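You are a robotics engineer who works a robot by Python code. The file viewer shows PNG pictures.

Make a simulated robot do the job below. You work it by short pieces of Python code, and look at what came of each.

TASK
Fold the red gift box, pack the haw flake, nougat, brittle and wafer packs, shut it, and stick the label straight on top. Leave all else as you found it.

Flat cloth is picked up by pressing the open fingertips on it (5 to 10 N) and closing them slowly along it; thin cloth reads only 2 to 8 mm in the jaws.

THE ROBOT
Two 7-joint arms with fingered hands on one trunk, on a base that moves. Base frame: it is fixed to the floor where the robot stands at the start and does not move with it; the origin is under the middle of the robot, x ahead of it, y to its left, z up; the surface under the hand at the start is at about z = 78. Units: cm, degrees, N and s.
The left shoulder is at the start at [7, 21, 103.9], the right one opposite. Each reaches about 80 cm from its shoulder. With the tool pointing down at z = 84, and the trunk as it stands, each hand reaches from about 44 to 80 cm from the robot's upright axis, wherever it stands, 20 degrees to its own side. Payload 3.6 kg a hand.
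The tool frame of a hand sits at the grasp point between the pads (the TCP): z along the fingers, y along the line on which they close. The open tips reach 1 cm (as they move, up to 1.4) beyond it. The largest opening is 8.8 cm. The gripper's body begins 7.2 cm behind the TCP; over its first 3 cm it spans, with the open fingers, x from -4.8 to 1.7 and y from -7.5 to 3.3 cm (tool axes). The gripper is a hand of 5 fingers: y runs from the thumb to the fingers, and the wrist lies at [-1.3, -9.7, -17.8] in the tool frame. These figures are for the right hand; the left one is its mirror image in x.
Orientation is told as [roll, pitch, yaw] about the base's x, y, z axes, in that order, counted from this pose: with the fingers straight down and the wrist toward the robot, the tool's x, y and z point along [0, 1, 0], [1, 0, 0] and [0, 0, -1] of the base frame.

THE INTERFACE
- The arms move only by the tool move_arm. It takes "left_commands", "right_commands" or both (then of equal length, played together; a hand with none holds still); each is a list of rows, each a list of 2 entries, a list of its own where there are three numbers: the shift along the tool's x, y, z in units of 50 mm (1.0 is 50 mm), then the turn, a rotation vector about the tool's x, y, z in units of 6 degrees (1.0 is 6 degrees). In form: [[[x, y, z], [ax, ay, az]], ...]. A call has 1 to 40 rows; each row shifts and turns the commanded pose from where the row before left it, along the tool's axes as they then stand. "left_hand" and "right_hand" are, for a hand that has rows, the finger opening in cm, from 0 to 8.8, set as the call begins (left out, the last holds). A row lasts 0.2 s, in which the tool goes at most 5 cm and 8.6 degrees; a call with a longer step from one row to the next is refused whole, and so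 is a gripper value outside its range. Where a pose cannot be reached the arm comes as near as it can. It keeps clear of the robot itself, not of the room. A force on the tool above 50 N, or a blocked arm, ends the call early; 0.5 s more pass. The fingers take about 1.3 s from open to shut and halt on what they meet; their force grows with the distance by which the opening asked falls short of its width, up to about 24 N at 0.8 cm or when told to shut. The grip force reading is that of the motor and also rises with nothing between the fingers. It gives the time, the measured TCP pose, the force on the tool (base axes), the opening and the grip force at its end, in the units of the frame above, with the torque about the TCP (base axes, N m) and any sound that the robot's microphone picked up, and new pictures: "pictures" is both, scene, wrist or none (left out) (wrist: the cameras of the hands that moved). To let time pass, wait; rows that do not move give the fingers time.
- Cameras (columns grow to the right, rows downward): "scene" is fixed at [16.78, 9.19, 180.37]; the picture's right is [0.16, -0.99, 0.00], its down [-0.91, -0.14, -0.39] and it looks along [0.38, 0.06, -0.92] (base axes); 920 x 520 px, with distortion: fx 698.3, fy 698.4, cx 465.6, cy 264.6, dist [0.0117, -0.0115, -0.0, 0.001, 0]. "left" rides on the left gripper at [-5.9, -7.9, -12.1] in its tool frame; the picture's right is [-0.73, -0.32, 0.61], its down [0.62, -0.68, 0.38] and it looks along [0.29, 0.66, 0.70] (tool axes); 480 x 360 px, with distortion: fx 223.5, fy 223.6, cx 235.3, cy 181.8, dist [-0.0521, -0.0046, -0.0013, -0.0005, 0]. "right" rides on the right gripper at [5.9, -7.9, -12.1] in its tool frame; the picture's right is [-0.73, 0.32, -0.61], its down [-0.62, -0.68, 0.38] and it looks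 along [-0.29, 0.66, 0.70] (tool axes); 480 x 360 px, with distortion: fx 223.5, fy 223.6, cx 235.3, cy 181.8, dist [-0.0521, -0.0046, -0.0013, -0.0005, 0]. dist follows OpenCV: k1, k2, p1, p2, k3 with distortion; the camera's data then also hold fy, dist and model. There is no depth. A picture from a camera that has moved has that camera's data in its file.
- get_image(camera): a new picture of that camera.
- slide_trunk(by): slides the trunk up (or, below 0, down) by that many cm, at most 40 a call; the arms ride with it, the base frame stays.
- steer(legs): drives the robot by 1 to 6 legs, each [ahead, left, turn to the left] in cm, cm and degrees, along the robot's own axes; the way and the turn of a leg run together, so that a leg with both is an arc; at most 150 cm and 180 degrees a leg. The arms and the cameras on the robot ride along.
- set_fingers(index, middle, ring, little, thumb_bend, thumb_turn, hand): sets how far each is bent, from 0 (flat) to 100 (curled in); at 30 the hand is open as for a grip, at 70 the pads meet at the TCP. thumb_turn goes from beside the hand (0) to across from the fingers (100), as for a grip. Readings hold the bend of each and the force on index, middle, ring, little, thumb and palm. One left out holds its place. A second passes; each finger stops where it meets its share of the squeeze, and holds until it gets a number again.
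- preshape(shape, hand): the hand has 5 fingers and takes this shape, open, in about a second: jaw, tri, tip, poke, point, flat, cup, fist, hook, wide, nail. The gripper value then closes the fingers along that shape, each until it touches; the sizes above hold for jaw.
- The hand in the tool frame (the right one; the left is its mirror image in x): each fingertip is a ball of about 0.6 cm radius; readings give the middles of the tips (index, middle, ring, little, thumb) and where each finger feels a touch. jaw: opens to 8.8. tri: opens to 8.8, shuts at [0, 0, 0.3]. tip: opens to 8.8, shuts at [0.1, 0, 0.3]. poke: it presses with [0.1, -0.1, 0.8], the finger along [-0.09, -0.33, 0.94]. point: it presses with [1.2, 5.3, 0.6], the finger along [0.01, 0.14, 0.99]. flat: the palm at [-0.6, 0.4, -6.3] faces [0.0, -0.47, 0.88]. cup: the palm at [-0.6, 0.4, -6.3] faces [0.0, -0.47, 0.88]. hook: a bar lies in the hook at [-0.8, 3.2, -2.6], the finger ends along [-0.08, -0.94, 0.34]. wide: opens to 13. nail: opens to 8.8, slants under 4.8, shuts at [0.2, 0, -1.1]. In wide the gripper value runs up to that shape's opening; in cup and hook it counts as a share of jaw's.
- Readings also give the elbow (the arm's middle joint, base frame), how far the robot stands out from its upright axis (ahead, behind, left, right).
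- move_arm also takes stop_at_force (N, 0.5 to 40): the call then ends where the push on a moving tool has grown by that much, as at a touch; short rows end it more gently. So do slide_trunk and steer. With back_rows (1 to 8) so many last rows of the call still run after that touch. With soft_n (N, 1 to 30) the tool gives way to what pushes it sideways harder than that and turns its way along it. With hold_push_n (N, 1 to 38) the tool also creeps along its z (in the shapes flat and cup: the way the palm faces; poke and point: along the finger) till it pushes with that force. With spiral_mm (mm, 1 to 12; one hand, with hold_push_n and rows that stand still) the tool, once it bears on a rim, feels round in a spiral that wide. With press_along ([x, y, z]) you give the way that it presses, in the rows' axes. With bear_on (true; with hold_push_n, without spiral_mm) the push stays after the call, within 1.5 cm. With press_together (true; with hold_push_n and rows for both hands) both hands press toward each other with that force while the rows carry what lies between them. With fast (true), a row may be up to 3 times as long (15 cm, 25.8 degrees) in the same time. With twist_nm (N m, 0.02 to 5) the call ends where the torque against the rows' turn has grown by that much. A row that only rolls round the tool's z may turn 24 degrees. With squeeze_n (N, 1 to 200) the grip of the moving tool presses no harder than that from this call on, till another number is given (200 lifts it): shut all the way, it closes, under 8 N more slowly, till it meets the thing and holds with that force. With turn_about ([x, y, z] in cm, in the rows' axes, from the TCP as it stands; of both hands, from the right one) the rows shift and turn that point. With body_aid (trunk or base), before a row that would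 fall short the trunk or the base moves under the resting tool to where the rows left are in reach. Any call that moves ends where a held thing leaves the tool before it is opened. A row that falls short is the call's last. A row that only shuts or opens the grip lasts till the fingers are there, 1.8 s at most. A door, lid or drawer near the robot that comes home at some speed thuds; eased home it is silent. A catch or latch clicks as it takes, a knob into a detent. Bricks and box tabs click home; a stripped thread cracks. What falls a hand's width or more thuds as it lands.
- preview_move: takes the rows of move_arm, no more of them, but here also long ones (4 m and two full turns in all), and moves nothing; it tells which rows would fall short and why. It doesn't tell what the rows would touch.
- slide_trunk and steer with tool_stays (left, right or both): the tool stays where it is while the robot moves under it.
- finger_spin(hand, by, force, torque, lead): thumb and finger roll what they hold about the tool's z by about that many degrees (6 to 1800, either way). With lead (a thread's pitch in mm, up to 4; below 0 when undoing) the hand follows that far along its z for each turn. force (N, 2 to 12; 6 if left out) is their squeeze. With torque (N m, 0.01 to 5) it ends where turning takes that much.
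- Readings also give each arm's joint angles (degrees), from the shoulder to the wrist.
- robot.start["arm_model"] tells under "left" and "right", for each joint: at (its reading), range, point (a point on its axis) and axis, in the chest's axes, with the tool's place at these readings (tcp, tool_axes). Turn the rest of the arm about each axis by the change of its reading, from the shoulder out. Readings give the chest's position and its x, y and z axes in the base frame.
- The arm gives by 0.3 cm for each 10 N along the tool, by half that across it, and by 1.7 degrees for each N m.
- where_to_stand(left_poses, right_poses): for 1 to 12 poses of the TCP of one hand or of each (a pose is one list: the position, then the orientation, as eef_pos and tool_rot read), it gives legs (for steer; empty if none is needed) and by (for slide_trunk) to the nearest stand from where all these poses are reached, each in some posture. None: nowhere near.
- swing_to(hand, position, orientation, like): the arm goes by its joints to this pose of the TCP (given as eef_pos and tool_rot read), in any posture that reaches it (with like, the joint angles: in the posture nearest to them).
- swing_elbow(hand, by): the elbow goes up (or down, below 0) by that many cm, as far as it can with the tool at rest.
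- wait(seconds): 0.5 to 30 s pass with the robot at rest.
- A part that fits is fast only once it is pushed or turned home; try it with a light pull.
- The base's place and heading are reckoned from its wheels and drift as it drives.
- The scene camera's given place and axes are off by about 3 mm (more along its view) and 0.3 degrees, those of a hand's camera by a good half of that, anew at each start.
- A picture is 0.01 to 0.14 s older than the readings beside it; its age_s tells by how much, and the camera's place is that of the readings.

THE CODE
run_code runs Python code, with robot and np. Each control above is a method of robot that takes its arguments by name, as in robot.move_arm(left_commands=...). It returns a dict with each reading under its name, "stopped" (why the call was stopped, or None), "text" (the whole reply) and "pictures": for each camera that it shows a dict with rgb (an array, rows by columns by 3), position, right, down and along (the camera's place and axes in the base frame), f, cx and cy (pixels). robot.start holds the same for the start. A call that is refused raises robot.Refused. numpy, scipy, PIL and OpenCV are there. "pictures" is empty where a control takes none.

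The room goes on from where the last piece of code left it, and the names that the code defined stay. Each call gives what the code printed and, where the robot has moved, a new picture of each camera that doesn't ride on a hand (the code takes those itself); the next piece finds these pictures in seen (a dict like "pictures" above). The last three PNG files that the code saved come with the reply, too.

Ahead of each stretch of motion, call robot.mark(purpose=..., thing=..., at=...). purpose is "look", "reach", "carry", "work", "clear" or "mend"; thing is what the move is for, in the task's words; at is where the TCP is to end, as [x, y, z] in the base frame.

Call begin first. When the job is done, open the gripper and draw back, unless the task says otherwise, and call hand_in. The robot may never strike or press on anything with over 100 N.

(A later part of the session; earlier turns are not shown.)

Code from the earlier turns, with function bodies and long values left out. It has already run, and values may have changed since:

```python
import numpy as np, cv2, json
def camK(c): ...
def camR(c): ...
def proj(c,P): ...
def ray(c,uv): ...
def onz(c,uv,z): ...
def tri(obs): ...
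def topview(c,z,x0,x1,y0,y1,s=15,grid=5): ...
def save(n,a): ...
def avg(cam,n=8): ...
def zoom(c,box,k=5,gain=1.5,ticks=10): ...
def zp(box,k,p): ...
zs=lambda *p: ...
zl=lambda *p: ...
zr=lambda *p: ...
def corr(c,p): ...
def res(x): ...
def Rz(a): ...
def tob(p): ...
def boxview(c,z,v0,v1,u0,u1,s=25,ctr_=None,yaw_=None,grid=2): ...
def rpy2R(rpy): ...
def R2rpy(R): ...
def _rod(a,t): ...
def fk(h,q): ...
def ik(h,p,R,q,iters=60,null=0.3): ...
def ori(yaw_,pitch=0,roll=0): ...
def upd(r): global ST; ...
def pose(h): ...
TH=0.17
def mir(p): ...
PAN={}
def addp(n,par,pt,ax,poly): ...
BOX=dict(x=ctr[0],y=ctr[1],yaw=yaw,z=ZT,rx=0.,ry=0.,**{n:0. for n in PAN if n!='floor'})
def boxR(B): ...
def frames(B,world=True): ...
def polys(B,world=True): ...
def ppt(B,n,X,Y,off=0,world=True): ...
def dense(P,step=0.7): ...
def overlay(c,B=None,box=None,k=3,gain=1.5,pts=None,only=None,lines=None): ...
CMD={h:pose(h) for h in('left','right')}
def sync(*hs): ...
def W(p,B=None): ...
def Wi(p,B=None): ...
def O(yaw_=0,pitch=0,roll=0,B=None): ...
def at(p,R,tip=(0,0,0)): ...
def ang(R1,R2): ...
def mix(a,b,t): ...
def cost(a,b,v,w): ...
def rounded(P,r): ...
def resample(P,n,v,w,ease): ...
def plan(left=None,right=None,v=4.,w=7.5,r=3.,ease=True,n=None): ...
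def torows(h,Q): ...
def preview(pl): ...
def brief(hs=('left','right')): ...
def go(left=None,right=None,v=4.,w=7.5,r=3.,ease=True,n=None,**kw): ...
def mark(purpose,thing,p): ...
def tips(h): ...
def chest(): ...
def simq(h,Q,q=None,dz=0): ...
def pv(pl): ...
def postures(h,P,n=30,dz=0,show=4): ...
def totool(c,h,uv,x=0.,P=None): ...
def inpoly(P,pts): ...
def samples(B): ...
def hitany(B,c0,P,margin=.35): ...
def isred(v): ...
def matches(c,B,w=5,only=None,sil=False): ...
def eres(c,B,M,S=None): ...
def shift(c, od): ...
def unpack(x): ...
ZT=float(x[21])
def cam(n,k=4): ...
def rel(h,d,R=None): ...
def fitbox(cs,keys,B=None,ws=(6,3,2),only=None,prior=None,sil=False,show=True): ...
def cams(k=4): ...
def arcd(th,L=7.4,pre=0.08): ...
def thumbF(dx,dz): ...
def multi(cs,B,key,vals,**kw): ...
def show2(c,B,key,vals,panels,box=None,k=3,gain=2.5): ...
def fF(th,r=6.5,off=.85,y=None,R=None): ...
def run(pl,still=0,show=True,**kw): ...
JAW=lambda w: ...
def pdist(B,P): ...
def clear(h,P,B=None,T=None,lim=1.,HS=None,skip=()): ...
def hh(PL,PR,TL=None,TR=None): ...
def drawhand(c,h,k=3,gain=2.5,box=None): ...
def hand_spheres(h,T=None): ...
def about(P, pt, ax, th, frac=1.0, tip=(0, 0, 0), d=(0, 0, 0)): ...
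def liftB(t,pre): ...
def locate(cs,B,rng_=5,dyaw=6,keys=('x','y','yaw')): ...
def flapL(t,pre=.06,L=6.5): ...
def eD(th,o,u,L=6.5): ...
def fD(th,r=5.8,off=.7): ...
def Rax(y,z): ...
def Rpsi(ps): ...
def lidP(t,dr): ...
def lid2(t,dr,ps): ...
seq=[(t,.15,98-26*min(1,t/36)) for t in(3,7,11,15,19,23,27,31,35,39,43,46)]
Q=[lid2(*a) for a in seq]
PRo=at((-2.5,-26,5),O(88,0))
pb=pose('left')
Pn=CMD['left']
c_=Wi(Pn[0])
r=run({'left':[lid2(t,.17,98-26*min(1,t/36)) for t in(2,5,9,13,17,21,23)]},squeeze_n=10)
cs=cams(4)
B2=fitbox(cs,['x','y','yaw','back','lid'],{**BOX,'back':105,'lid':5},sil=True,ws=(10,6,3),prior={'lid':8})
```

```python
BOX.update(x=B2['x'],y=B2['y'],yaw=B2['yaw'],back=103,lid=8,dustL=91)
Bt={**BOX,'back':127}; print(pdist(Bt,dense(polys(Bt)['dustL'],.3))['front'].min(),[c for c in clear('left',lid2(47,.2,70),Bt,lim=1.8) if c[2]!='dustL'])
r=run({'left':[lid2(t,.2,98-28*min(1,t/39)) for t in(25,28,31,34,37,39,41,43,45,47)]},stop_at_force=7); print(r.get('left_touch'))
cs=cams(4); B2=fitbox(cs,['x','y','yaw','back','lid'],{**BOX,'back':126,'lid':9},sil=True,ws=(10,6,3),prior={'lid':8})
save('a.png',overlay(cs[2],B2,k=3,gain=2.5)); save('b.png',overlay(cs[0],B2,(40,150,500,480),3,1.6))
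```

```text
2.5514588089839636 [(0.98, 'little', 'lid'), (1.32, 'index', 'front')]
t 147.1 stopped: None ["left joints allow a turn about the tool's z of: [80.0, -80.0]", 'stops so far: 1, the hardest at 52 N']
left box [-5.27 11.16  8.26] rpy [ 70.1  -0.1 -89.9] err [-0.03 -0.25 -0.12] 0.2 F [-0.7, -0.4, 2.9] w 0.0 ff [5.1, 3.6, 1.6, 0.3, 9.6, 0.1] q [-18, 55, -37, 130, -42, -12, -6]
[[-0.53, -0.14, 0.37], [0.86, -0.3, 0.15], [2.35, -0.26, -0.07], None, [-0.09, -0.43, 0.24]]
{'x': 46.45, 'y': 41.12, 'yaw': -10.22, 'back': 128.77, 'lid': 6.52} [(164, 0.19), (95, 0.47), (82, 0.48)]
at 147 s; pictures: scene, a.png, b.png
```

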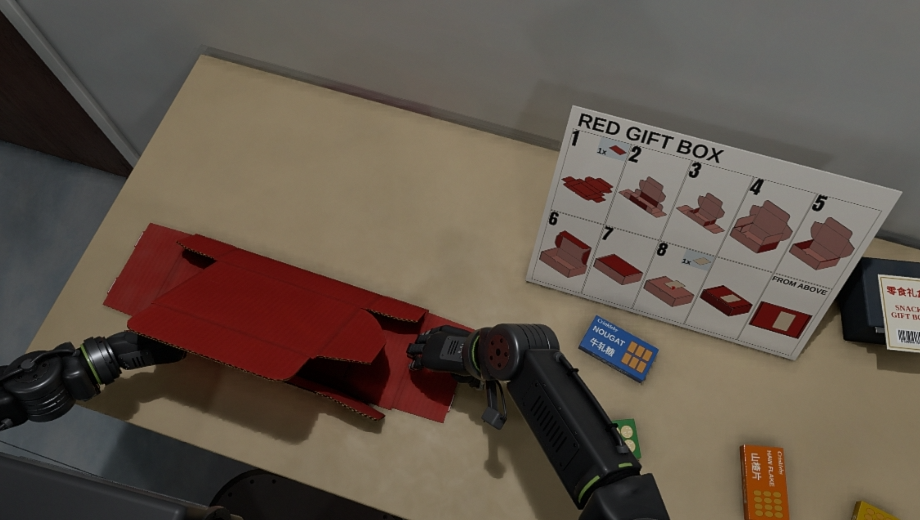

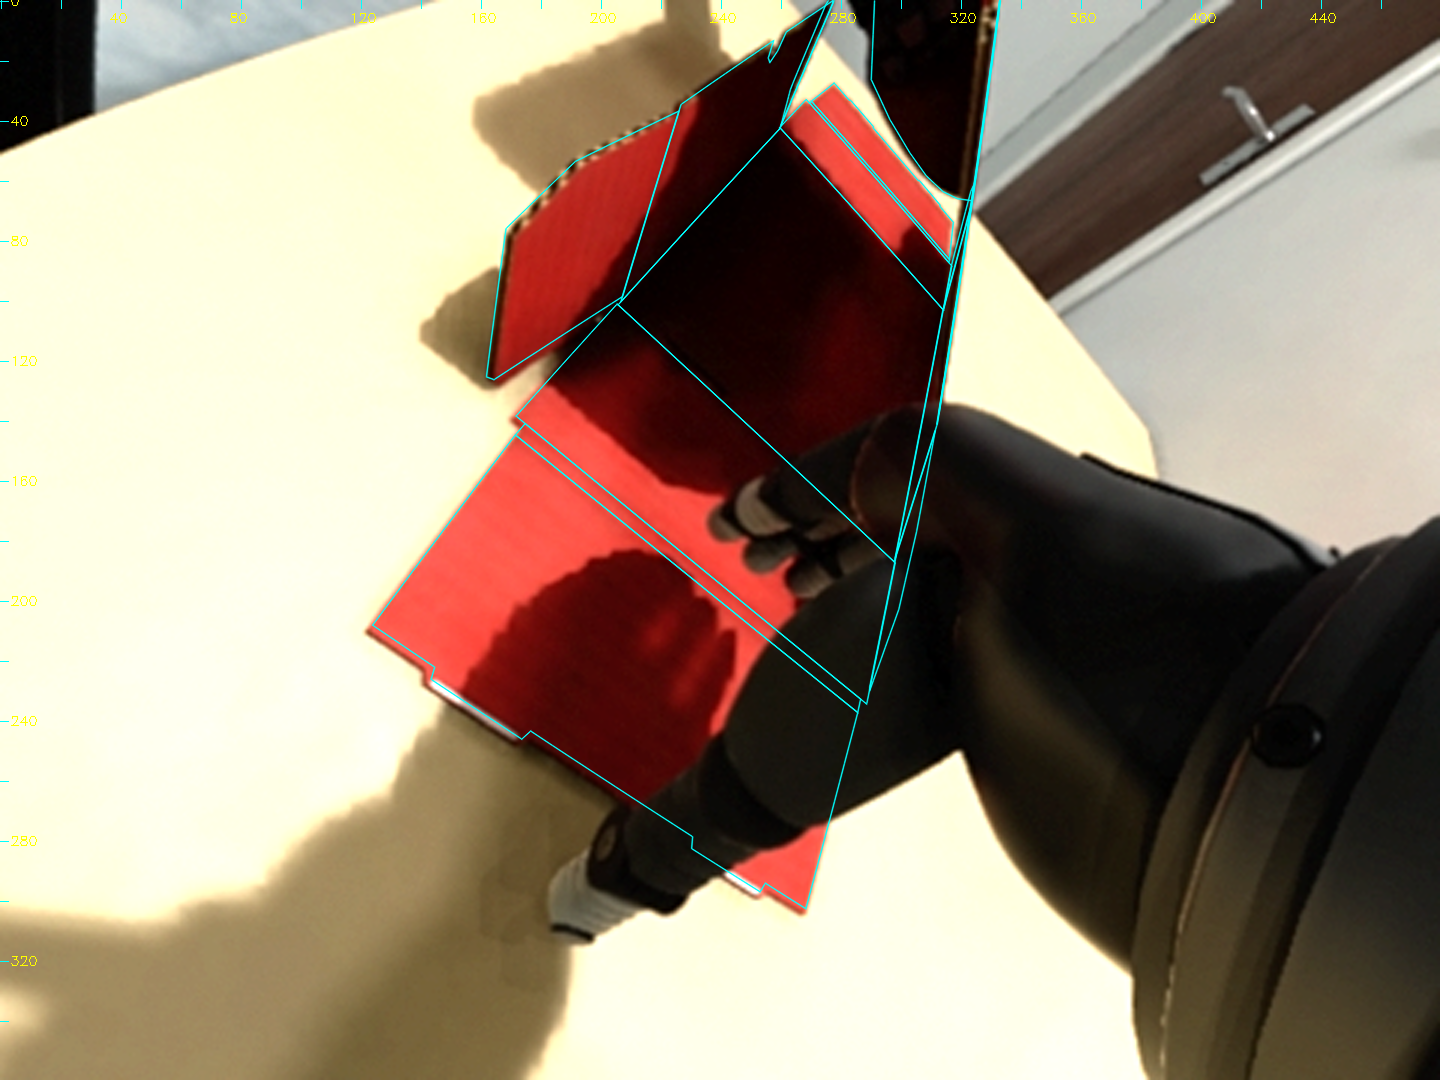

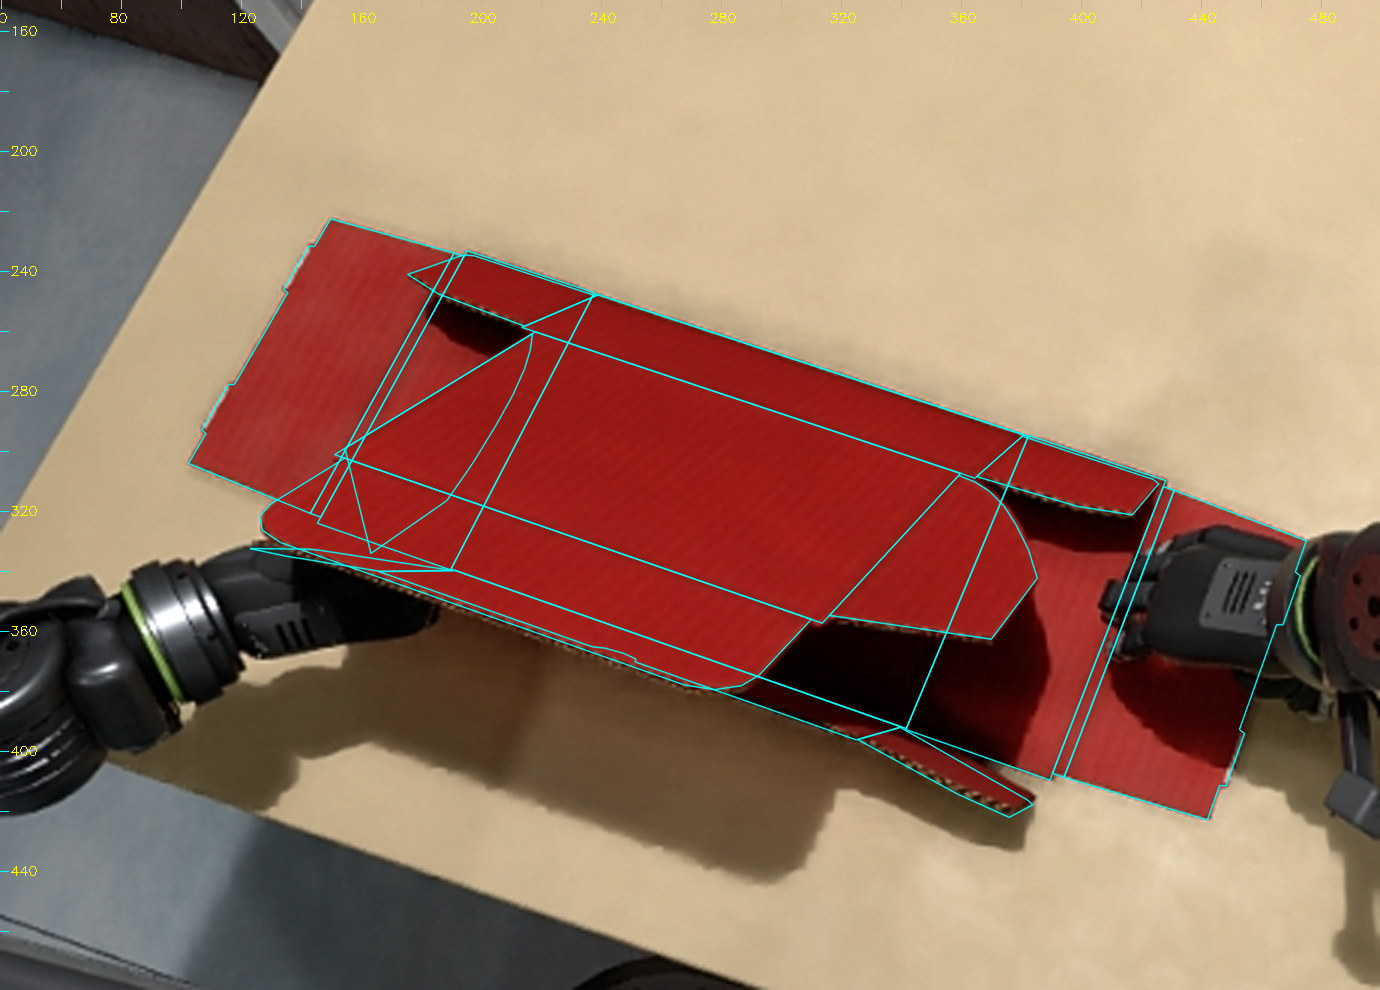

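```python
BOX.update(x=B2['x'],y=B2['y'],yaw=B2['yaw'],back=128.8,lid=6.5)
r=upd(robot.wait(seconds=1)); print(r['left_contact_force'],r['left_torque']); r=upd(robot.wait(seconds=4)); print(r['left_contact_force'],r['left_torque'])
sync('left'); Pn=CMD['left']; c_=Wi(Pn[0]); print(c_)
def lid3(t,dr,dps):
    P=about(Pn,(8.1,0,0.1),(0,-1,0),-t,d=-(c_-[8.1,c_[1],0])/np.linalg.norm(c_-[8.1,c_[1],0])*dr); return (P[0],_rod(Rz(BOX['yaw'])@np.array([0,-1.,0]),np.radians(-dps))@Pn[1])
seq=[(t,-.22*t/60,t*.6) for t in(2,6,12,19,26,33,40,46,51,55,58)]
Q=[lid3(*a) for a in seq]; pv({'left':Q}); print([round(a[2]) for a in simq('left',Q)],Wi(Q[-1][0]))
r=run({'left':Q},squeeze_n=6)
cs=cams(4); B2=fitbox(cs,['x','y','yaw','back','lid'],{**BOX,'back':73,'lid':2},sil=True,ws=(10,6,3),prior={'lid':8})
save('b.png',overlay(cs[0],B2,(40,50,500,480),3,1.6))
```

```text
[-0.2, -0.8, 2.7] [0.08, -0.07, -0.02]
[-0.9, -0.5, 1.9] [0.0, -0.07, 0.0]
[-5.36316397 10.64953506  8.23675915]
11 rows; ['every row is in reach']
[13, 11, 9, 8, 8, 10, 13, 17, 21, 24, 27] [ 7.86396247 10.64953506 16.04189315]
t 154.8 stopped: None ["left joints allow a turn about the tool's z of: [190.0, -140.0]", 'stops so far: 1, the hardest at 52 N']
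left box [ 7.98 10.61 15.95] rpy [ 35.1   1.1 -88.5] err [ 0.1  -0.06 -0.1 ] 0.2 F [-0.2, -0.4, 1.1] w 0.0 ff [4.8, 1.4, 1.1, 0.4, 7.6, 0.1] q [61, 57, -77, 118, 66, -38, -44]
{'x': 46.61, 'y': 41.04, 'yaw': -10.46, 'back': 72.87, 'lid': 4.01} [(168, 0.31), (127, 0.36), (115, 0.42)]
at 155 s; pictures: scene, b.png
```

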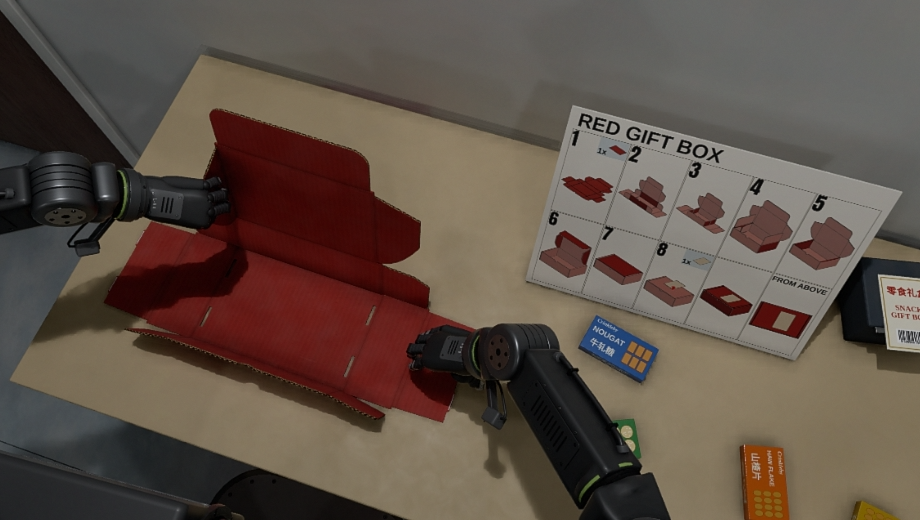

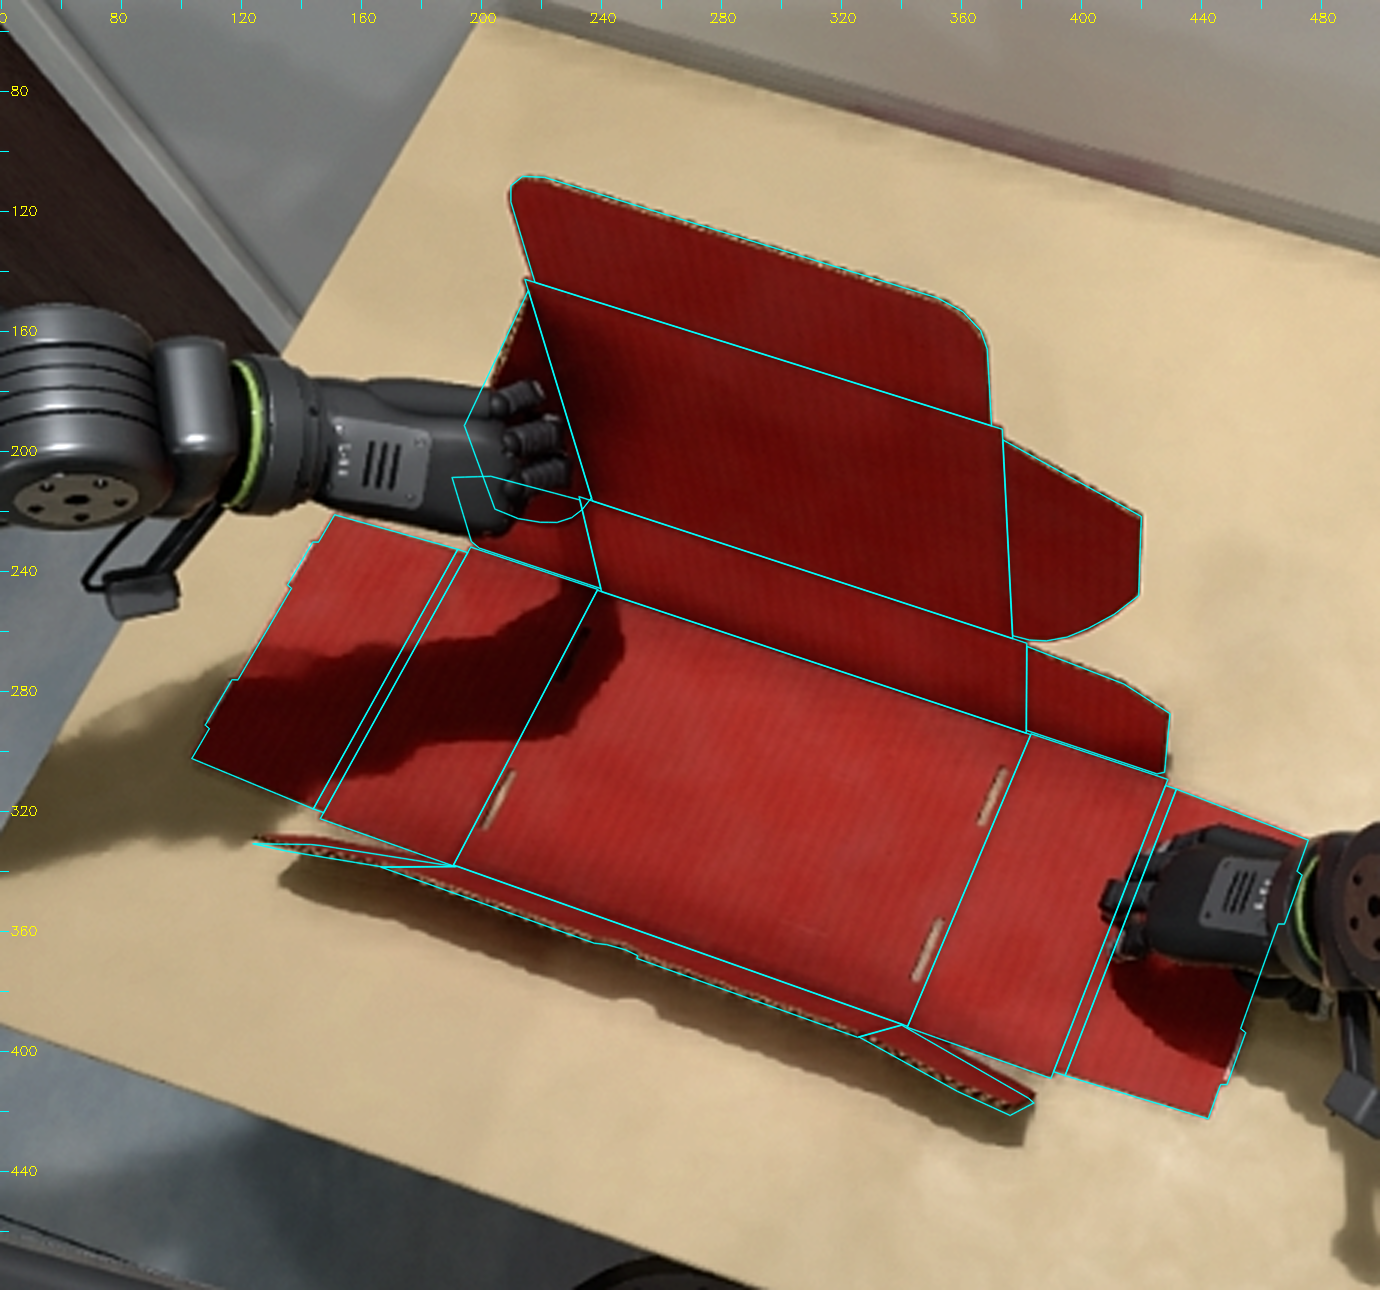

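```python
BOX.update(x=B2['x'],y=B2['y'],yaw=B2['yaw'],back=72,lid=3); sync()
pL,RL_=CMD['left']; Rh=O(85,-1)
wl=[(pL,RL_),(pL-RL_[:,2]*1.0,RL_),(pL-RL_[:,2]*6,RL_),at((4,19,19),O(-50,-12)),at((12.5,19,11),O(-15,-10))]
wr=[at((-1.5,-18,4.5),O(87,0)),at((0,-5,3.5),Rh),at((0,-5,1.55),Rh)]
mark('clear','red gift box',wl[-1][0])
r=go([CMD['left']],n=1,still=2,left_hand=3.5,squeeze_n=200,show=False)
pl=plan(wl[2:],wr,v=3.2,r=2); pv(pl)
for P,P2 in zip(pl['left'],pl['right']): print(clear('left',P,{**BOX,'back':68},lim=.6),clear('right',P2,lim=.6,skip=('floor','table')),end='')
```

```text
15 rows; ['every row is in reach']
[] [][] [][] [][] [][] [][] [][] [][] [][] [][] [][] [][] [][] [][] [][] []
at 157 s; pictures: scene
```

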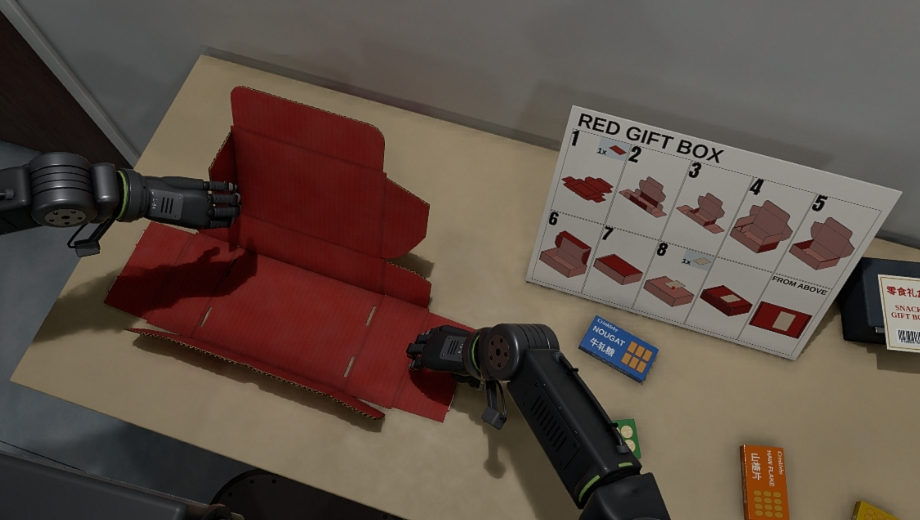

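```python
cs=cams(4); B2=fitbox(cs,['x','y','yaw','back','lid','dustL','front','earFL','earFR'],{**BOX,'back':63,'lid':1},sil=True,ws=(10,6,3,2),prior={'lid':8,'dustL':5,'front':3,'earFL':4,'earFR':4})
save('b.png',overlay(cs[0],B2,(40,50,500,480),3,1.6)); save('a.png',overlay(cs[1],B2,k=3,gain=2.5)); save('c.png',overlay(cs[2],B2,k=3,gain=2))
```

```text
{'x': 46.62, 'y': 41.1, 'yaw': -10.44, 'back': 64.22, 'lid': 1.65, 'dustL': 92.59, 'front': 71.65, 'earFL': -7.18, 'earFR': -8.04} [(159, 0.21), (87, 0.26), (118, 0.29)]
at 157 s; pictures: b.png, a.png, c.png
```

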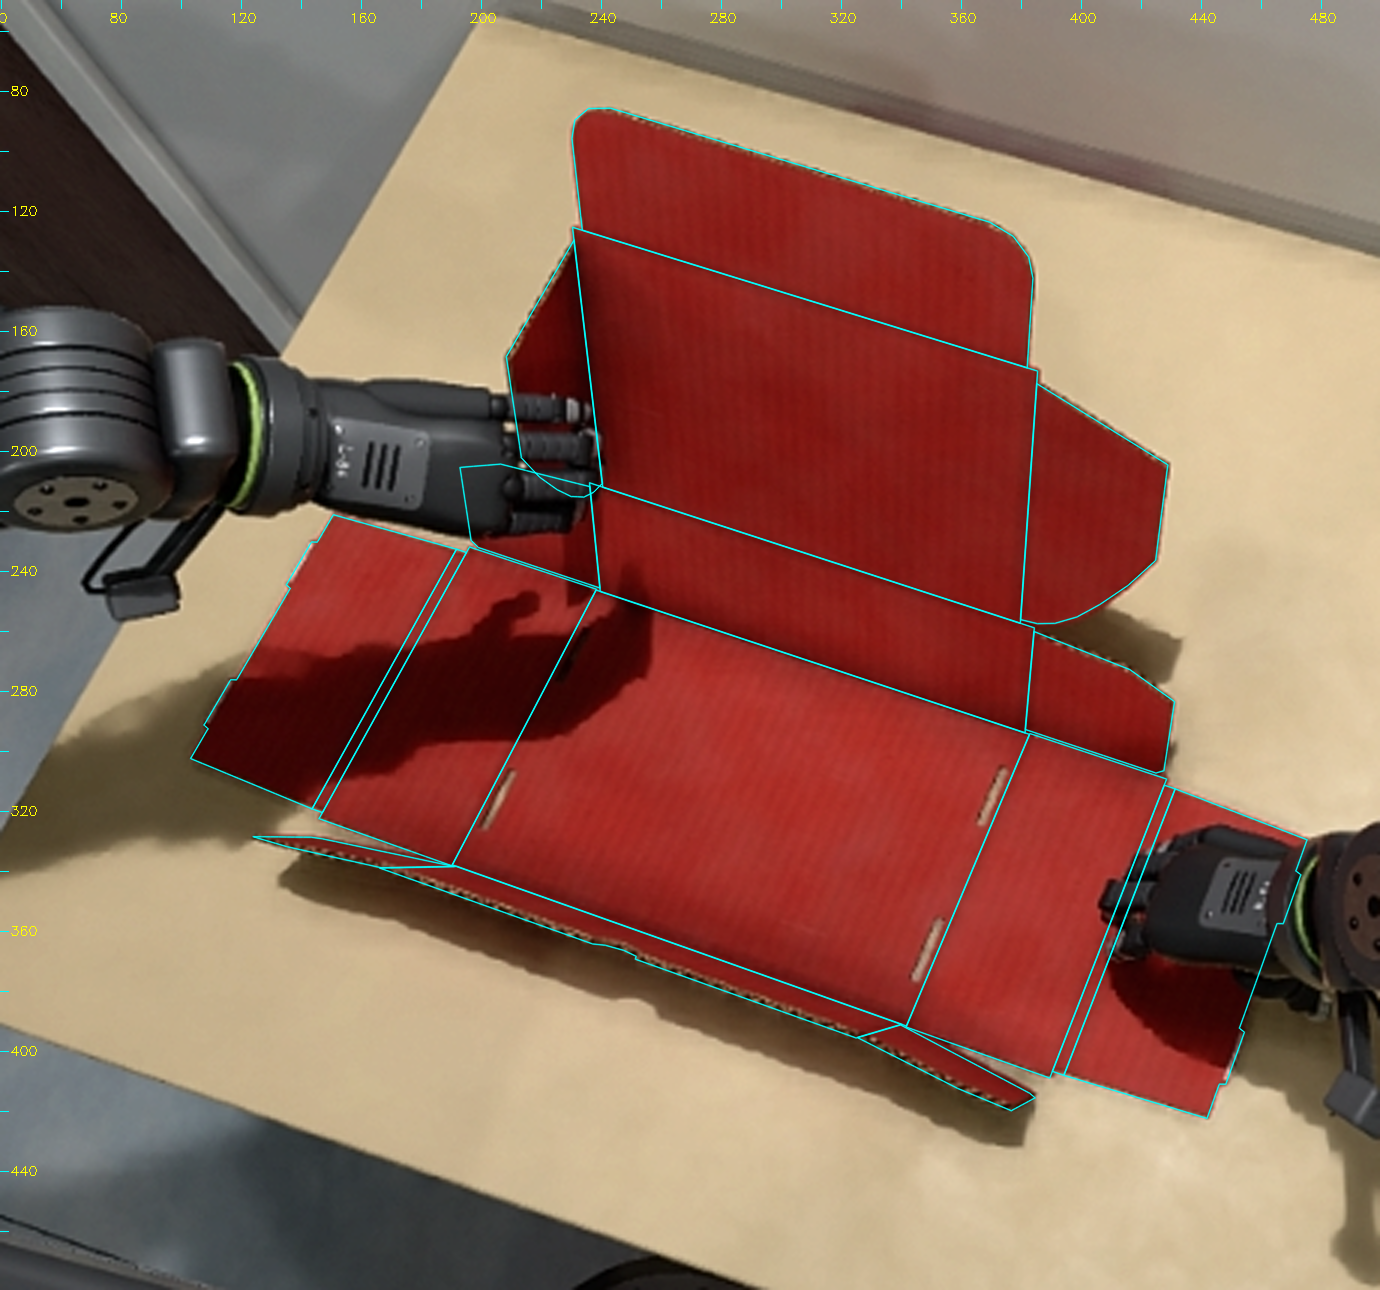

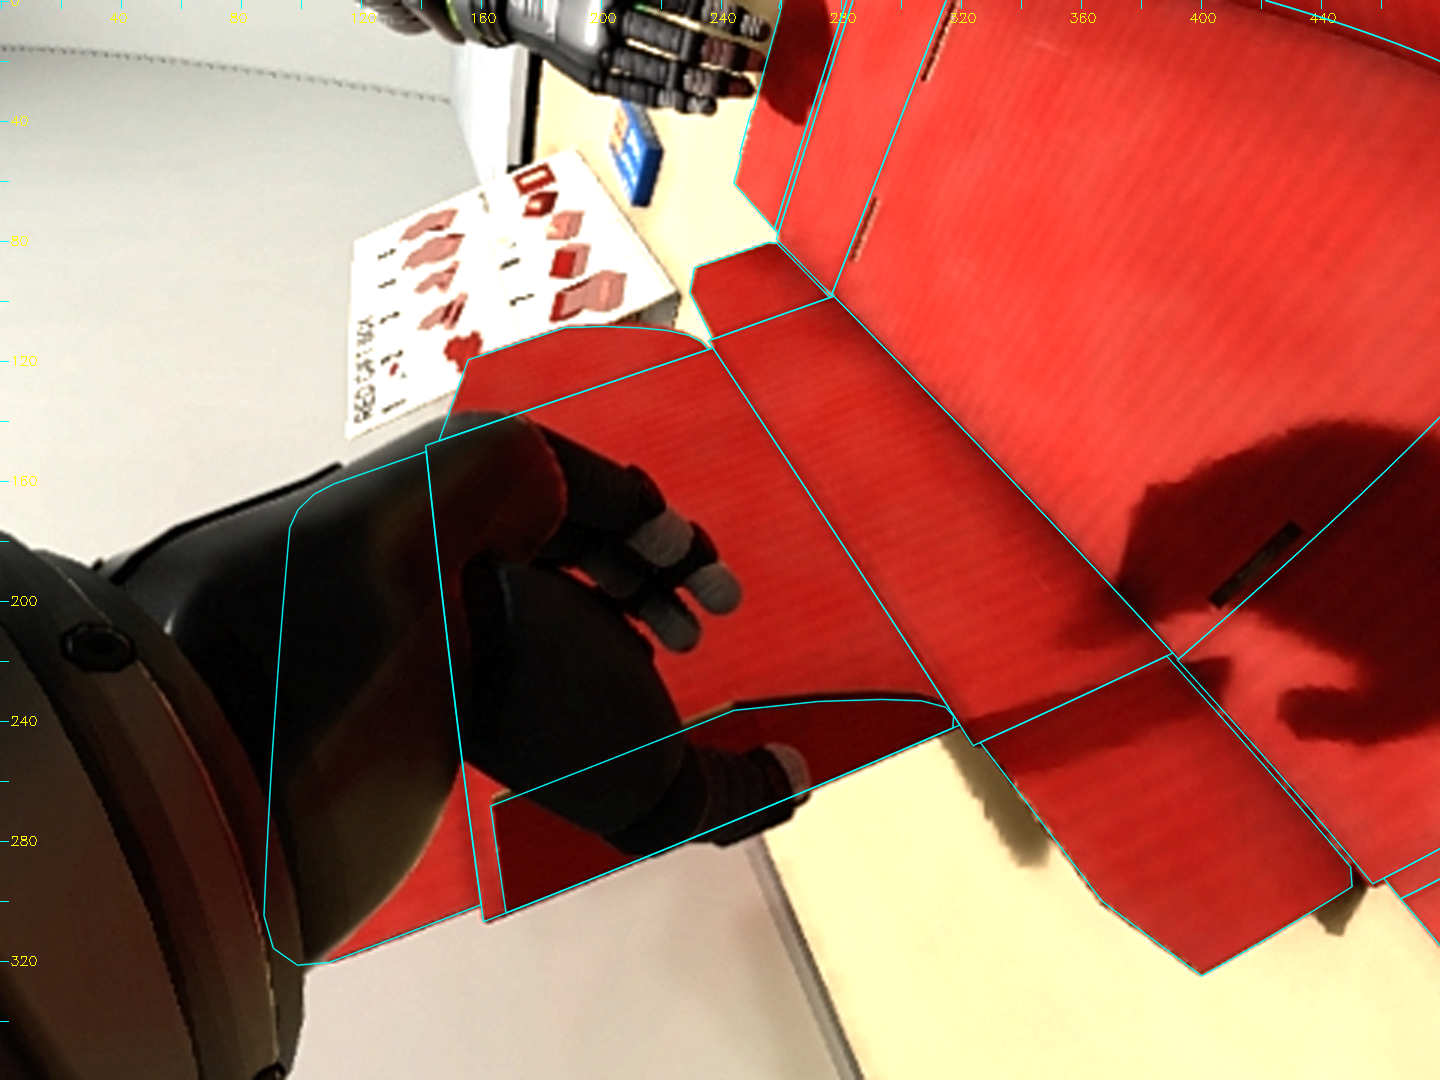

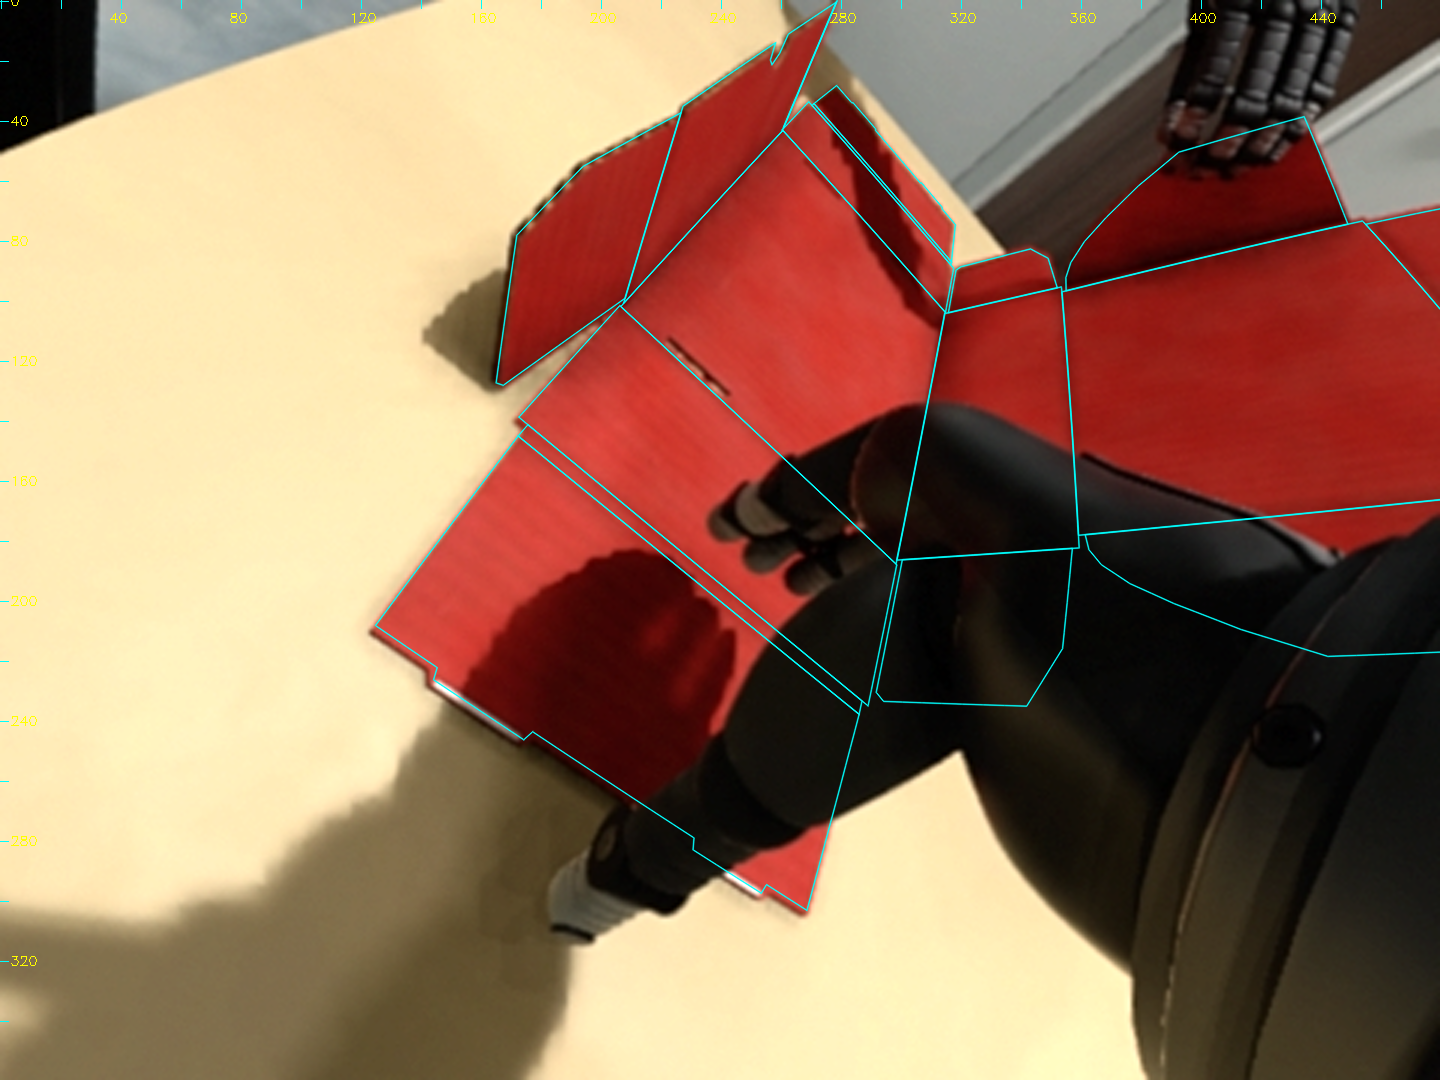

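```python
BOX.update({k:B2[k] for k in('x','y','yaw','back','lid','dustL','front','earFL','earFR')})
def touch(h,R,B,pan,X,Y,T,sgn=-1,HS=None,extra=0.,tip=(0,0,0)):
    # tool point over flat point (X,Y) of a panel, moved along its normal (sgn -1: outer side) till the hand just touches
    Rp,t=frames(B)[pan]; p=Rp@np.array([X,Y,TH/2])+t-R@np.array(tip,float); n=Rp[:,2]*sgn; N,C,Rr=HS or hand_spheres(h,T); Q0=C@R.T+p
    for off in np.arange(9,-3,-.05):
        q=(Q0+n*off-t)@Rp; Pl=PAN[pan]['poly']; a=Pl[:,:2]; e=np.roll(a,-1,0)-a
        s=np.clip(((q[:,None,:2]-a)*e).sum(-1)/(e*e).sum(-1),0,1); v=q[:,None,:2]-a-s[...,None]*e; d=np.linalg.norm(v,axis=-1).min(1); d[inpoly(Pl,q)]=0
        D=np.hypot(d,q[:,2]-TH/2)-TH/2-Rr
        if D.min()<=0: i=D.argmin(); return (p+n*(off+extra),R),(str(N[i]),q[i,:2].round(1).tolist(),round(off,1))
    return None,None
def earpath(h,ear,R,spec,B=None,show=True):
    B=B or BOX; sx=1 if ear[3]=='B' else -1; sy=1 if ear[4]=='L' else -1; HS=hand_spheres(h,JAW(.3)); Q=[]
    for e,s,rho in spec:
        Bt={**B,ear:e}; P,info=touch(h,R,Bt,ear,sx*(8.1+s),sy*(12.25+rho),None,HS=HS); Q.append(P)
        if show: print(e,Wi(P[0]).round(1),info,[c for c in clear(h,P,Bt,HS=HS,lim=.9) if c[2]!=ear])
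    return Q
Rb=O(-15,-8)
QB=earpath('left','earBL',Rb,[(-12,2.8,5.2),(5,2.8,5.2),(25,2.8,5.2),(45,2.8,5.3),(65,2.8,5.5),(85,2.8,5.7),(105,2.8,5.8),(120,2.8,5.8),(135,2.8,5.8),(147,2.8,5.8)])
print([round(a[2]) for a in simq('left',plan([at((8,19,14),Rb)]+QB)['left'])])
Rf=O(-55,-5)
QF=earpath('left','earFL',Rf,[(-20,2.8,5.2),(0,2.8,5.0),(25,2.8,5.0),(45,2.8,5.2),(65,2.8,5.5),(85,2.8,5.7),(105,2.8,5.8),(120,2.8,5.8),(135,2.8,5.8),(147,2.8,5.8)],{**BOX,'earBL':80})
print([round(a[2]) for a in simq('left',plan([at((-4,16,12),Rf),at((-13,18,10),Rf)]+QF)['left'])])
print(hh(QB[-1],at((0,-5,1),Rh),JAW(.3)),hh(QF[-1],at((0,-5,1),Rh),JAW(.3)))
```

```text
-12 [17.1 15.7 -1.2] ('thumbbase', [15.7, 17.1], np.float64(7.7)) [(-2.13, 'thumb', 'table'), (-1.95, 'index', 'table'), (-1.95, 'middle', 'table'), (-1.66, 'ring', 'table'), (-0.37, 'little', 'table')]
5 [15.1 18.  -0.2] ('thumbbase', [14.8, 18.9], np.float64(6.9)) [(-1.18, 'thumb', 'table'), (-1.0, 'index', 'table'), (-1.0, 'middle', 'table'), (-0.7, 'ring', 'table'), (0.58, 'little', 'table')]
25 [11.7 19.2  1.4] ('thumbbase', [14.0, 20.5], np.float64(5.4)) [(0.46, 'thumb', 'table'), (0.64, 'index', 'table'), (0.64, 'middle', 'table')]
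45 [ 7.6 17.8  3.4] ('thumb', [12.3, 20.4], np.float64(2.6)) []
65 [ 5.6 16.3  4.4] ('index', [15.2, 17.5], np.float64(1.9)) []
85 [ 4.4 14.7  5. ] ('index', [14.8, 17.8], np.float64(1.9)) []
105 [ 3.8 12.6  5.3] ('index', [14.2, 18.1], np.float64(1.9)) []
120 [ 3.9 11.   5.2] ('index', [12.7, 17.9], np.float64(1.9)) []
135 [4.4 9.5 5. ] ('index', [12.7, 18.3], np.float64(1.9)) []
147 [5.1 8.4 4.6] ('index', [12.7, 18.5], np.float64(1.8)) []
[27, 26, 26, 25, 25, 25, 25, 25, 25, 26, 28, 32, 36, 40, 45, 46, 43, 37, 29, 25, 23, 23]
-20 [-16.3  15.    0.3] ('little', [-14.9, 16.6], np.float64(6.3)) [(-0.61, 'thumb', 'table'), (-0.51, 'index', 'table'), (-0.51, 'middle', 'table'), (-0.22, 'ring', 'table')]
0 [-14.8  17.2   0.8] ('little', [-14.4, 18.3], np.float64(6.1)) [(-0.11, 'thumb', 'table'), (-0.01, 'index', 'table'), (-0.01, 'middle', 'table'), (0.29, 'ring', 'table')]
25 [-11.2  18.9   2. ] ('little', [-13.9, 20.3], np.float64(4.9)) []
45 [-8.2 18.8  3. ] ('ring', [-13.3, 20.1], np.float64(4.0)) []
65 [-5.6 17.7  3.9] ('index', [-13.9, 18.3], np.float64(3.4)) []
85 [-3.8 15.8  4.4] ('index', [-13.9, 19.4], np.float64(3.1)) []
105 [-3.1 13.   4.7] ('index', [-13.4, 20.0], np.float64(2.3)) []
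120 [-3.4 10.9  4.6] ('index', [-12.4, 19.9], np.float64(1.8)) []
135 [-4.2  9.1  4.3] ('index', [-10.7, 18.7], np.float64(1.3)) []
147 [-5.   8.   4.1] ('index', [-10.7, 18.8], np.float64(1.2)) []
[26, 24, 22, 20, 18, 17, 15, 10, 7, 7, 10, 15, 18, 21, 24, 25, 24, 22, 21]
(7.3, 'index', 'little') (7.5, 'index', 'index')
at 157 s; pictures: none, as the robot has not moved
```

```python
def touchz(h,R,B,pan,X,Y,Z,HS,sgn=-1):
    Rp,t=frames(B)[pan]; p=Rp@np.array([X,Y,TH/2])+t; p[2]=ZT+Z; n=Rp[:,2]*sgn; n[2]=0; n/=np.linalg.norm(n); N,C,Rr=HS; Q0=C@R.T+p
    for off in np.arange(9,-3,-.05):
        q=(Q0+n*off-t)@Rp; Pl=PAN[pan]['poly']; a=Pl[:,:2]; e=np.roll(a,-1,0)-a
        s=np.clip(((q[:,None,:2]-a)*e).sum(-1)/(e*e).sum(-1),0,1); d=np.linalg.norm(q[:,None,:2]-a-s[...,None]*e,axis=-1).min(1); d[inpoly(Pl,q)]=0
        D=np.hypot(d,q[:,2]-TH/2)-TH/2-Rr
        if D.min()<=0: i=D.argmin(); return (p+n*off,R),(str(N[i]),'s',round(abs(q[i,0])-8.1,1),'rho',round(abs(q[i,1])-12.25,1),round(float(off),1))
def earpath(h,ear,R,spec,B=None,show=True):
    B=B or BOX; sx=1 if ear[3]=='B' else -1; sy=1 if ear[4]=='L' else -1; HS=hand_spheres(h,JAW(.3)); Q=[]
    for e,Z,rho in spec:
        Bt={**B,ear:e}; P,info=touchz(h,R,Bt,ear,sx*(8.1+4),sy*(12.25+rho),Z,HS); Q.append(P)
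        if show: print(e,Wi(P[0]).round(1),info,[c for c in clear(h,P,Bt,HS=HS,lim=.9) if c[2]!=ear])
    return Q
Rb=O(-12,-5)
QB=earpath('left','earBL',Rb,[(-14,3.8,5.2),(5,3.8,4.8),(25,4,4.6),(45,4.3,4.8),(65,4.6,5.2),(85,4.9,5.6),(105,5,5.8),(120,4.9,6),(135,4.6,6),(147,4.3,6)])
Rf=O(-55,-5)
QF=earpath('left','earFL',Rf,[(-22,3.8,4.8),(0,3.8,4.4),(25,4,4.2),(45,4.2,4.3),(65,4.4,4.6),(85,4.6,5),(105,4.6,5.4),(120,4.5,5.8),(135,4.3,6),(147,4.1,6)],{**BOX,'earBL':80})
pl=plan([(CMD['left'][0]-CMD['left'][1][:,2]*2.5,CMD['left'][1]),at((6.5,18,15),O(-45,-8)),at((14,18,9),Rb),QB[0]],[at((-1.5,-18,4.5),O(87,0)),at((0,-5,3.5),Rh),at((0,-5,1.55),Rh)],v=3,r=2); pv(pl)
for P in pl['left']: print(clear('left',P,lim=.6),end='')
```

```text
-14 [14.8 16.2  3.8] ('thumb', 's', np.float64(7.4), 'rho', np.float64(4.7), 3.9) []
5 [13.6 17.4  3.8] ('thumb', 's', np.float64(7.3), 'rho', np.float64(5.7), 4.1) []
25 [11.3 18.1  4. ] ('thumb', 's', np.float64(6.5), 'rho', np.float64(6.7), 3.6) []
45 [ 8.7 17.8  4.3] ('thumb', 's', np.float64(6.1), 'rho', np.float64(8.1), 2.9) []
65 [ 6.2 15.8  4.6] ('thumb', 's', np.float64(4.8), 'rho', np.float64(8.1), 1.5) []
85 [ 5.  14.6  4.9] ('index', 's', np.float64(6.8), 'rho', np.float64(4.7), 1.8) []
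105 [ 4.3 12.8  5. ] ('index', 's', np.float64(6.6), 'rho', np.float64(5.2), 2.1) []
120 [ 4.1 11.2  4.9] ('index', 's', np.float64(6.5), 'rho', np.float64(5.7), 2.2) []
135 [4.4 9.8 4.6] ('index', 's', np.float64(4.2), 'rho', np.float64(5.5), 2.3) []
147 [5.  8.6 4.3] ('index', 's', np.float64(4.2), 'rho', np.float64(5.9), 2.3) []
-22 [-15.9  14.6   3.8] ('little', 's', np.float64(7.0), 'rho', np.float64(4.2), 5.3) []
0 [-14.6  16.6   3.8] ('little', 's', np.float64(6.9), 'rho', np.float64(5.5), 5.2) []
25 [-11.7  18.    4. ] ('ring', 's', np.float64(6.8), 'rho', np.float64(5.7), 4.4) []
45 [-9.1 18.1  4.2] ('middle', 's', np.float64(6.8), 'rho', np.float64(5.4), 3.8) []
65 [-6.8 17.3  4.4] ('index', 's', np.float64(6.7), 'rho', np.float64(5.1), 3.4) []
85 [-4.9 15.8  4.6] ('index', 's', np.float64(6.2), 'rho', np.float64(6.2), 3.1) []
105 [-3.8 13.3  4.6] ('index', 's', np.float64(5.9), 'rho', np.float64(7.2), 2.5) []
120 [-3.6 11.1  4.5] ('index', 's', np.float64(5.3), 'rho', np.float64(7.8), 2.0) []
135 [-4.2  9.2  4.3] ('index', 's', np.float64(2.6), 'rho', np.float64(6.3), 1.6) []
147 [-5.1  8.   4.1] ('index', 's', np.float64(2.6), 'rho', np.float64(6.5), 1.4) []
16 rows; ['every row is in reach']
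[][][(0.13, 'little', 'dustL'), (0.15, 'ring', 'dustL')][(-0.2, 'ring', 'dustL'), (0.05, 'middle', 'dustL'), (0.12, 'little', 'dustL')][(0.51, 'middle', 'dustL'), (0.51, 'ring', 'dustL')][][][][][][][][][(0.24, 'thumb', 'earBL')][(-0.02, 'thumb', 'earBL')][(-0.28, 'thumb', 'earBL')]
at 157 s; pictures: scene
```

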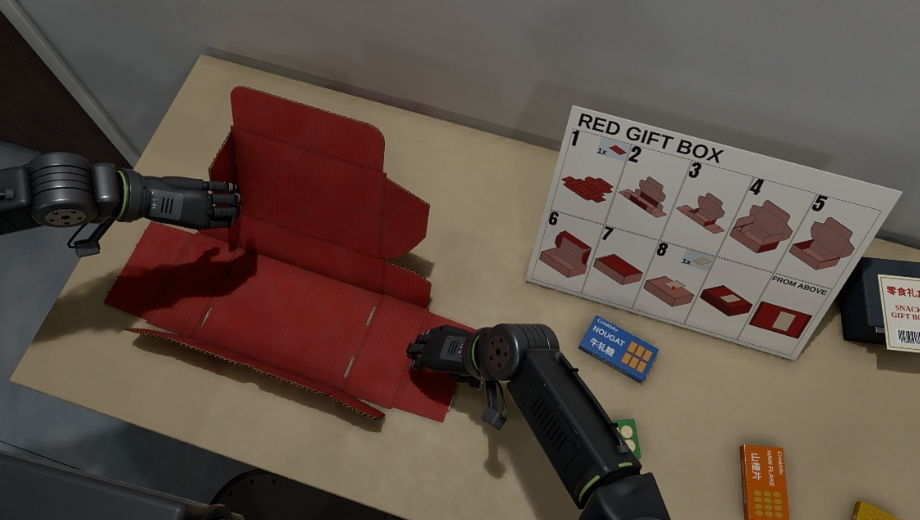

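```python
QB=earpath('left','earBL',Rb,[(-14,3.8,5.2),(5,3.8,4.6),(25,4,4.0),(45,4.3,3.8),(65,4.6,4.4),(85,4.9,5.3),(105,5,5.7),(120,4.9,5.9),(135,4.6,5.9),(147,4.3,5.9)],show=False)
pL,RL_=CMD['left']
pl=plan([(pL-RL_[:,2]*4.5,RL_),at((4.5,18,17),O(-60,-10,15)),at((14.5,18.5,10),Rb)],[at((-1.5,-18,4.5),O(87,0)),at((0,-5,3.5),Rh),at((0,-5,1.55),Rh)],v=3,r=2); pv(pl)
bad=[c for P in pl['left'] for c in clear('left',P,lim=.5)]; print(bad); assert not bad
mark('reach','red gift box',QB[0][0])
r=run(pl); sync()
r=go(right=[rel('right',(0,0,-.5))],n=3,ease=False,still=4,hold_push_n=15,bear_on=True); sync('right')
r=go([QB[0]],v=2,left_hand=.3)
mark('work','red gift box',QB[-1][0])
r=go(QB[1:],v=1.8,r=1,still=3); print(r.get('left_touch'))
cs=cams(4)
save('b.png',overlay(cs[0],{**BOX,'earBL':143},(40,50,500,480),3,1.6)); save('a.png',overlay(cs[1],{**BOX,'earBL':143},k=3,gain=2.5)); save('c.png',overlay(cs[2],{**BOX,'earBL':143},k=3,gain=2))
```

```text
15 rows; ['every row is in reach']
[]
t 161.4 stopped: None ["left joints allow a turn about the tool's z of: [100.0, -40.0]", "right joints allow a turn about the tool's z of: [70.0, -170.0]", 'stops so far: 1, the hardest at 52 N']
left box [14.3  18.69  9.92] rpy [ -0.1  -5.2 -12.1] err [-0.17  0.22 -0.08] 0.2 F [-0.8, 0.3, -1.1] w 3.55 ff [0.0, 0.0, 0.1, 0.1, 0.0, 0.0] q [50, 49, -66, 100, 40, -51, 38]
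right box [-0.09 -4.94  1.69] rpy [-0.4 -1.  85.4] err [-0.08  0.08  0.14] 0.6 F [0.7, 0.0, -0.3] w 8.8 ff [0.0, 0.1, 0.1, 0.1, 0.0, 0.0] q [45, 39, -78, 105, 65, -46, -22]
t 163.4 stopped: None ["right joints allow a turn about the tool's z of: [100.0, -170.0]", 'stops so far: 1, the hardest at 52 N']
right box [ 0.   -5.01  0.92] rpy [-0.7 -2.  85.2] err [ 0.08 -0.09 -0.27] 1.1 F [-0.7, -3.6, 15.0] w 8.8 ff [0.0, 12.3, 0.1, 0.0, 3.4, 0.0] q [44, 39, -78, 103, 66, -44, -23]
t 165.3 stopped: None ["left joints allow a turn about the tool's z of: [100.0, -50.0]", 'stops so far: 1, the hardest at 52 N']
left box [14.71 16.17  3.9 ] rpy [ -0.1  -5.2 -12.1] err [-0.08 -0.06  0.1 ] 0.2 F [-0.6, -0.4, 0.1] w 0.47 ff [0.1, 0.0, 0.1, 0.0, 0.0, 0.0] q [46, 42, -67, 92, 32, -46, 40]
t 169.8 stopped: None ["left joints allow a turn about the tool's z of: [220.0, -20.0]", 'stops so far: 1, the hardest at 52 N']
left box [5.06 8.64 4.39] rpy [ -0.1  -5.2 -12.1] err [ 0.02 -0.04  0.09] 0.2 F [-0.7, 0.0, -0.3] w 0.27 ff [0.6, 0.1, 0.1, 0.1, 0.0, 0.1] q [36, 42, -68, 115, 15, -63, 56]
[[-0.85, 1.29, 0.5], None, None, None, None]
at 170 s; pictures: scene, b.png, a.png, c.png
```

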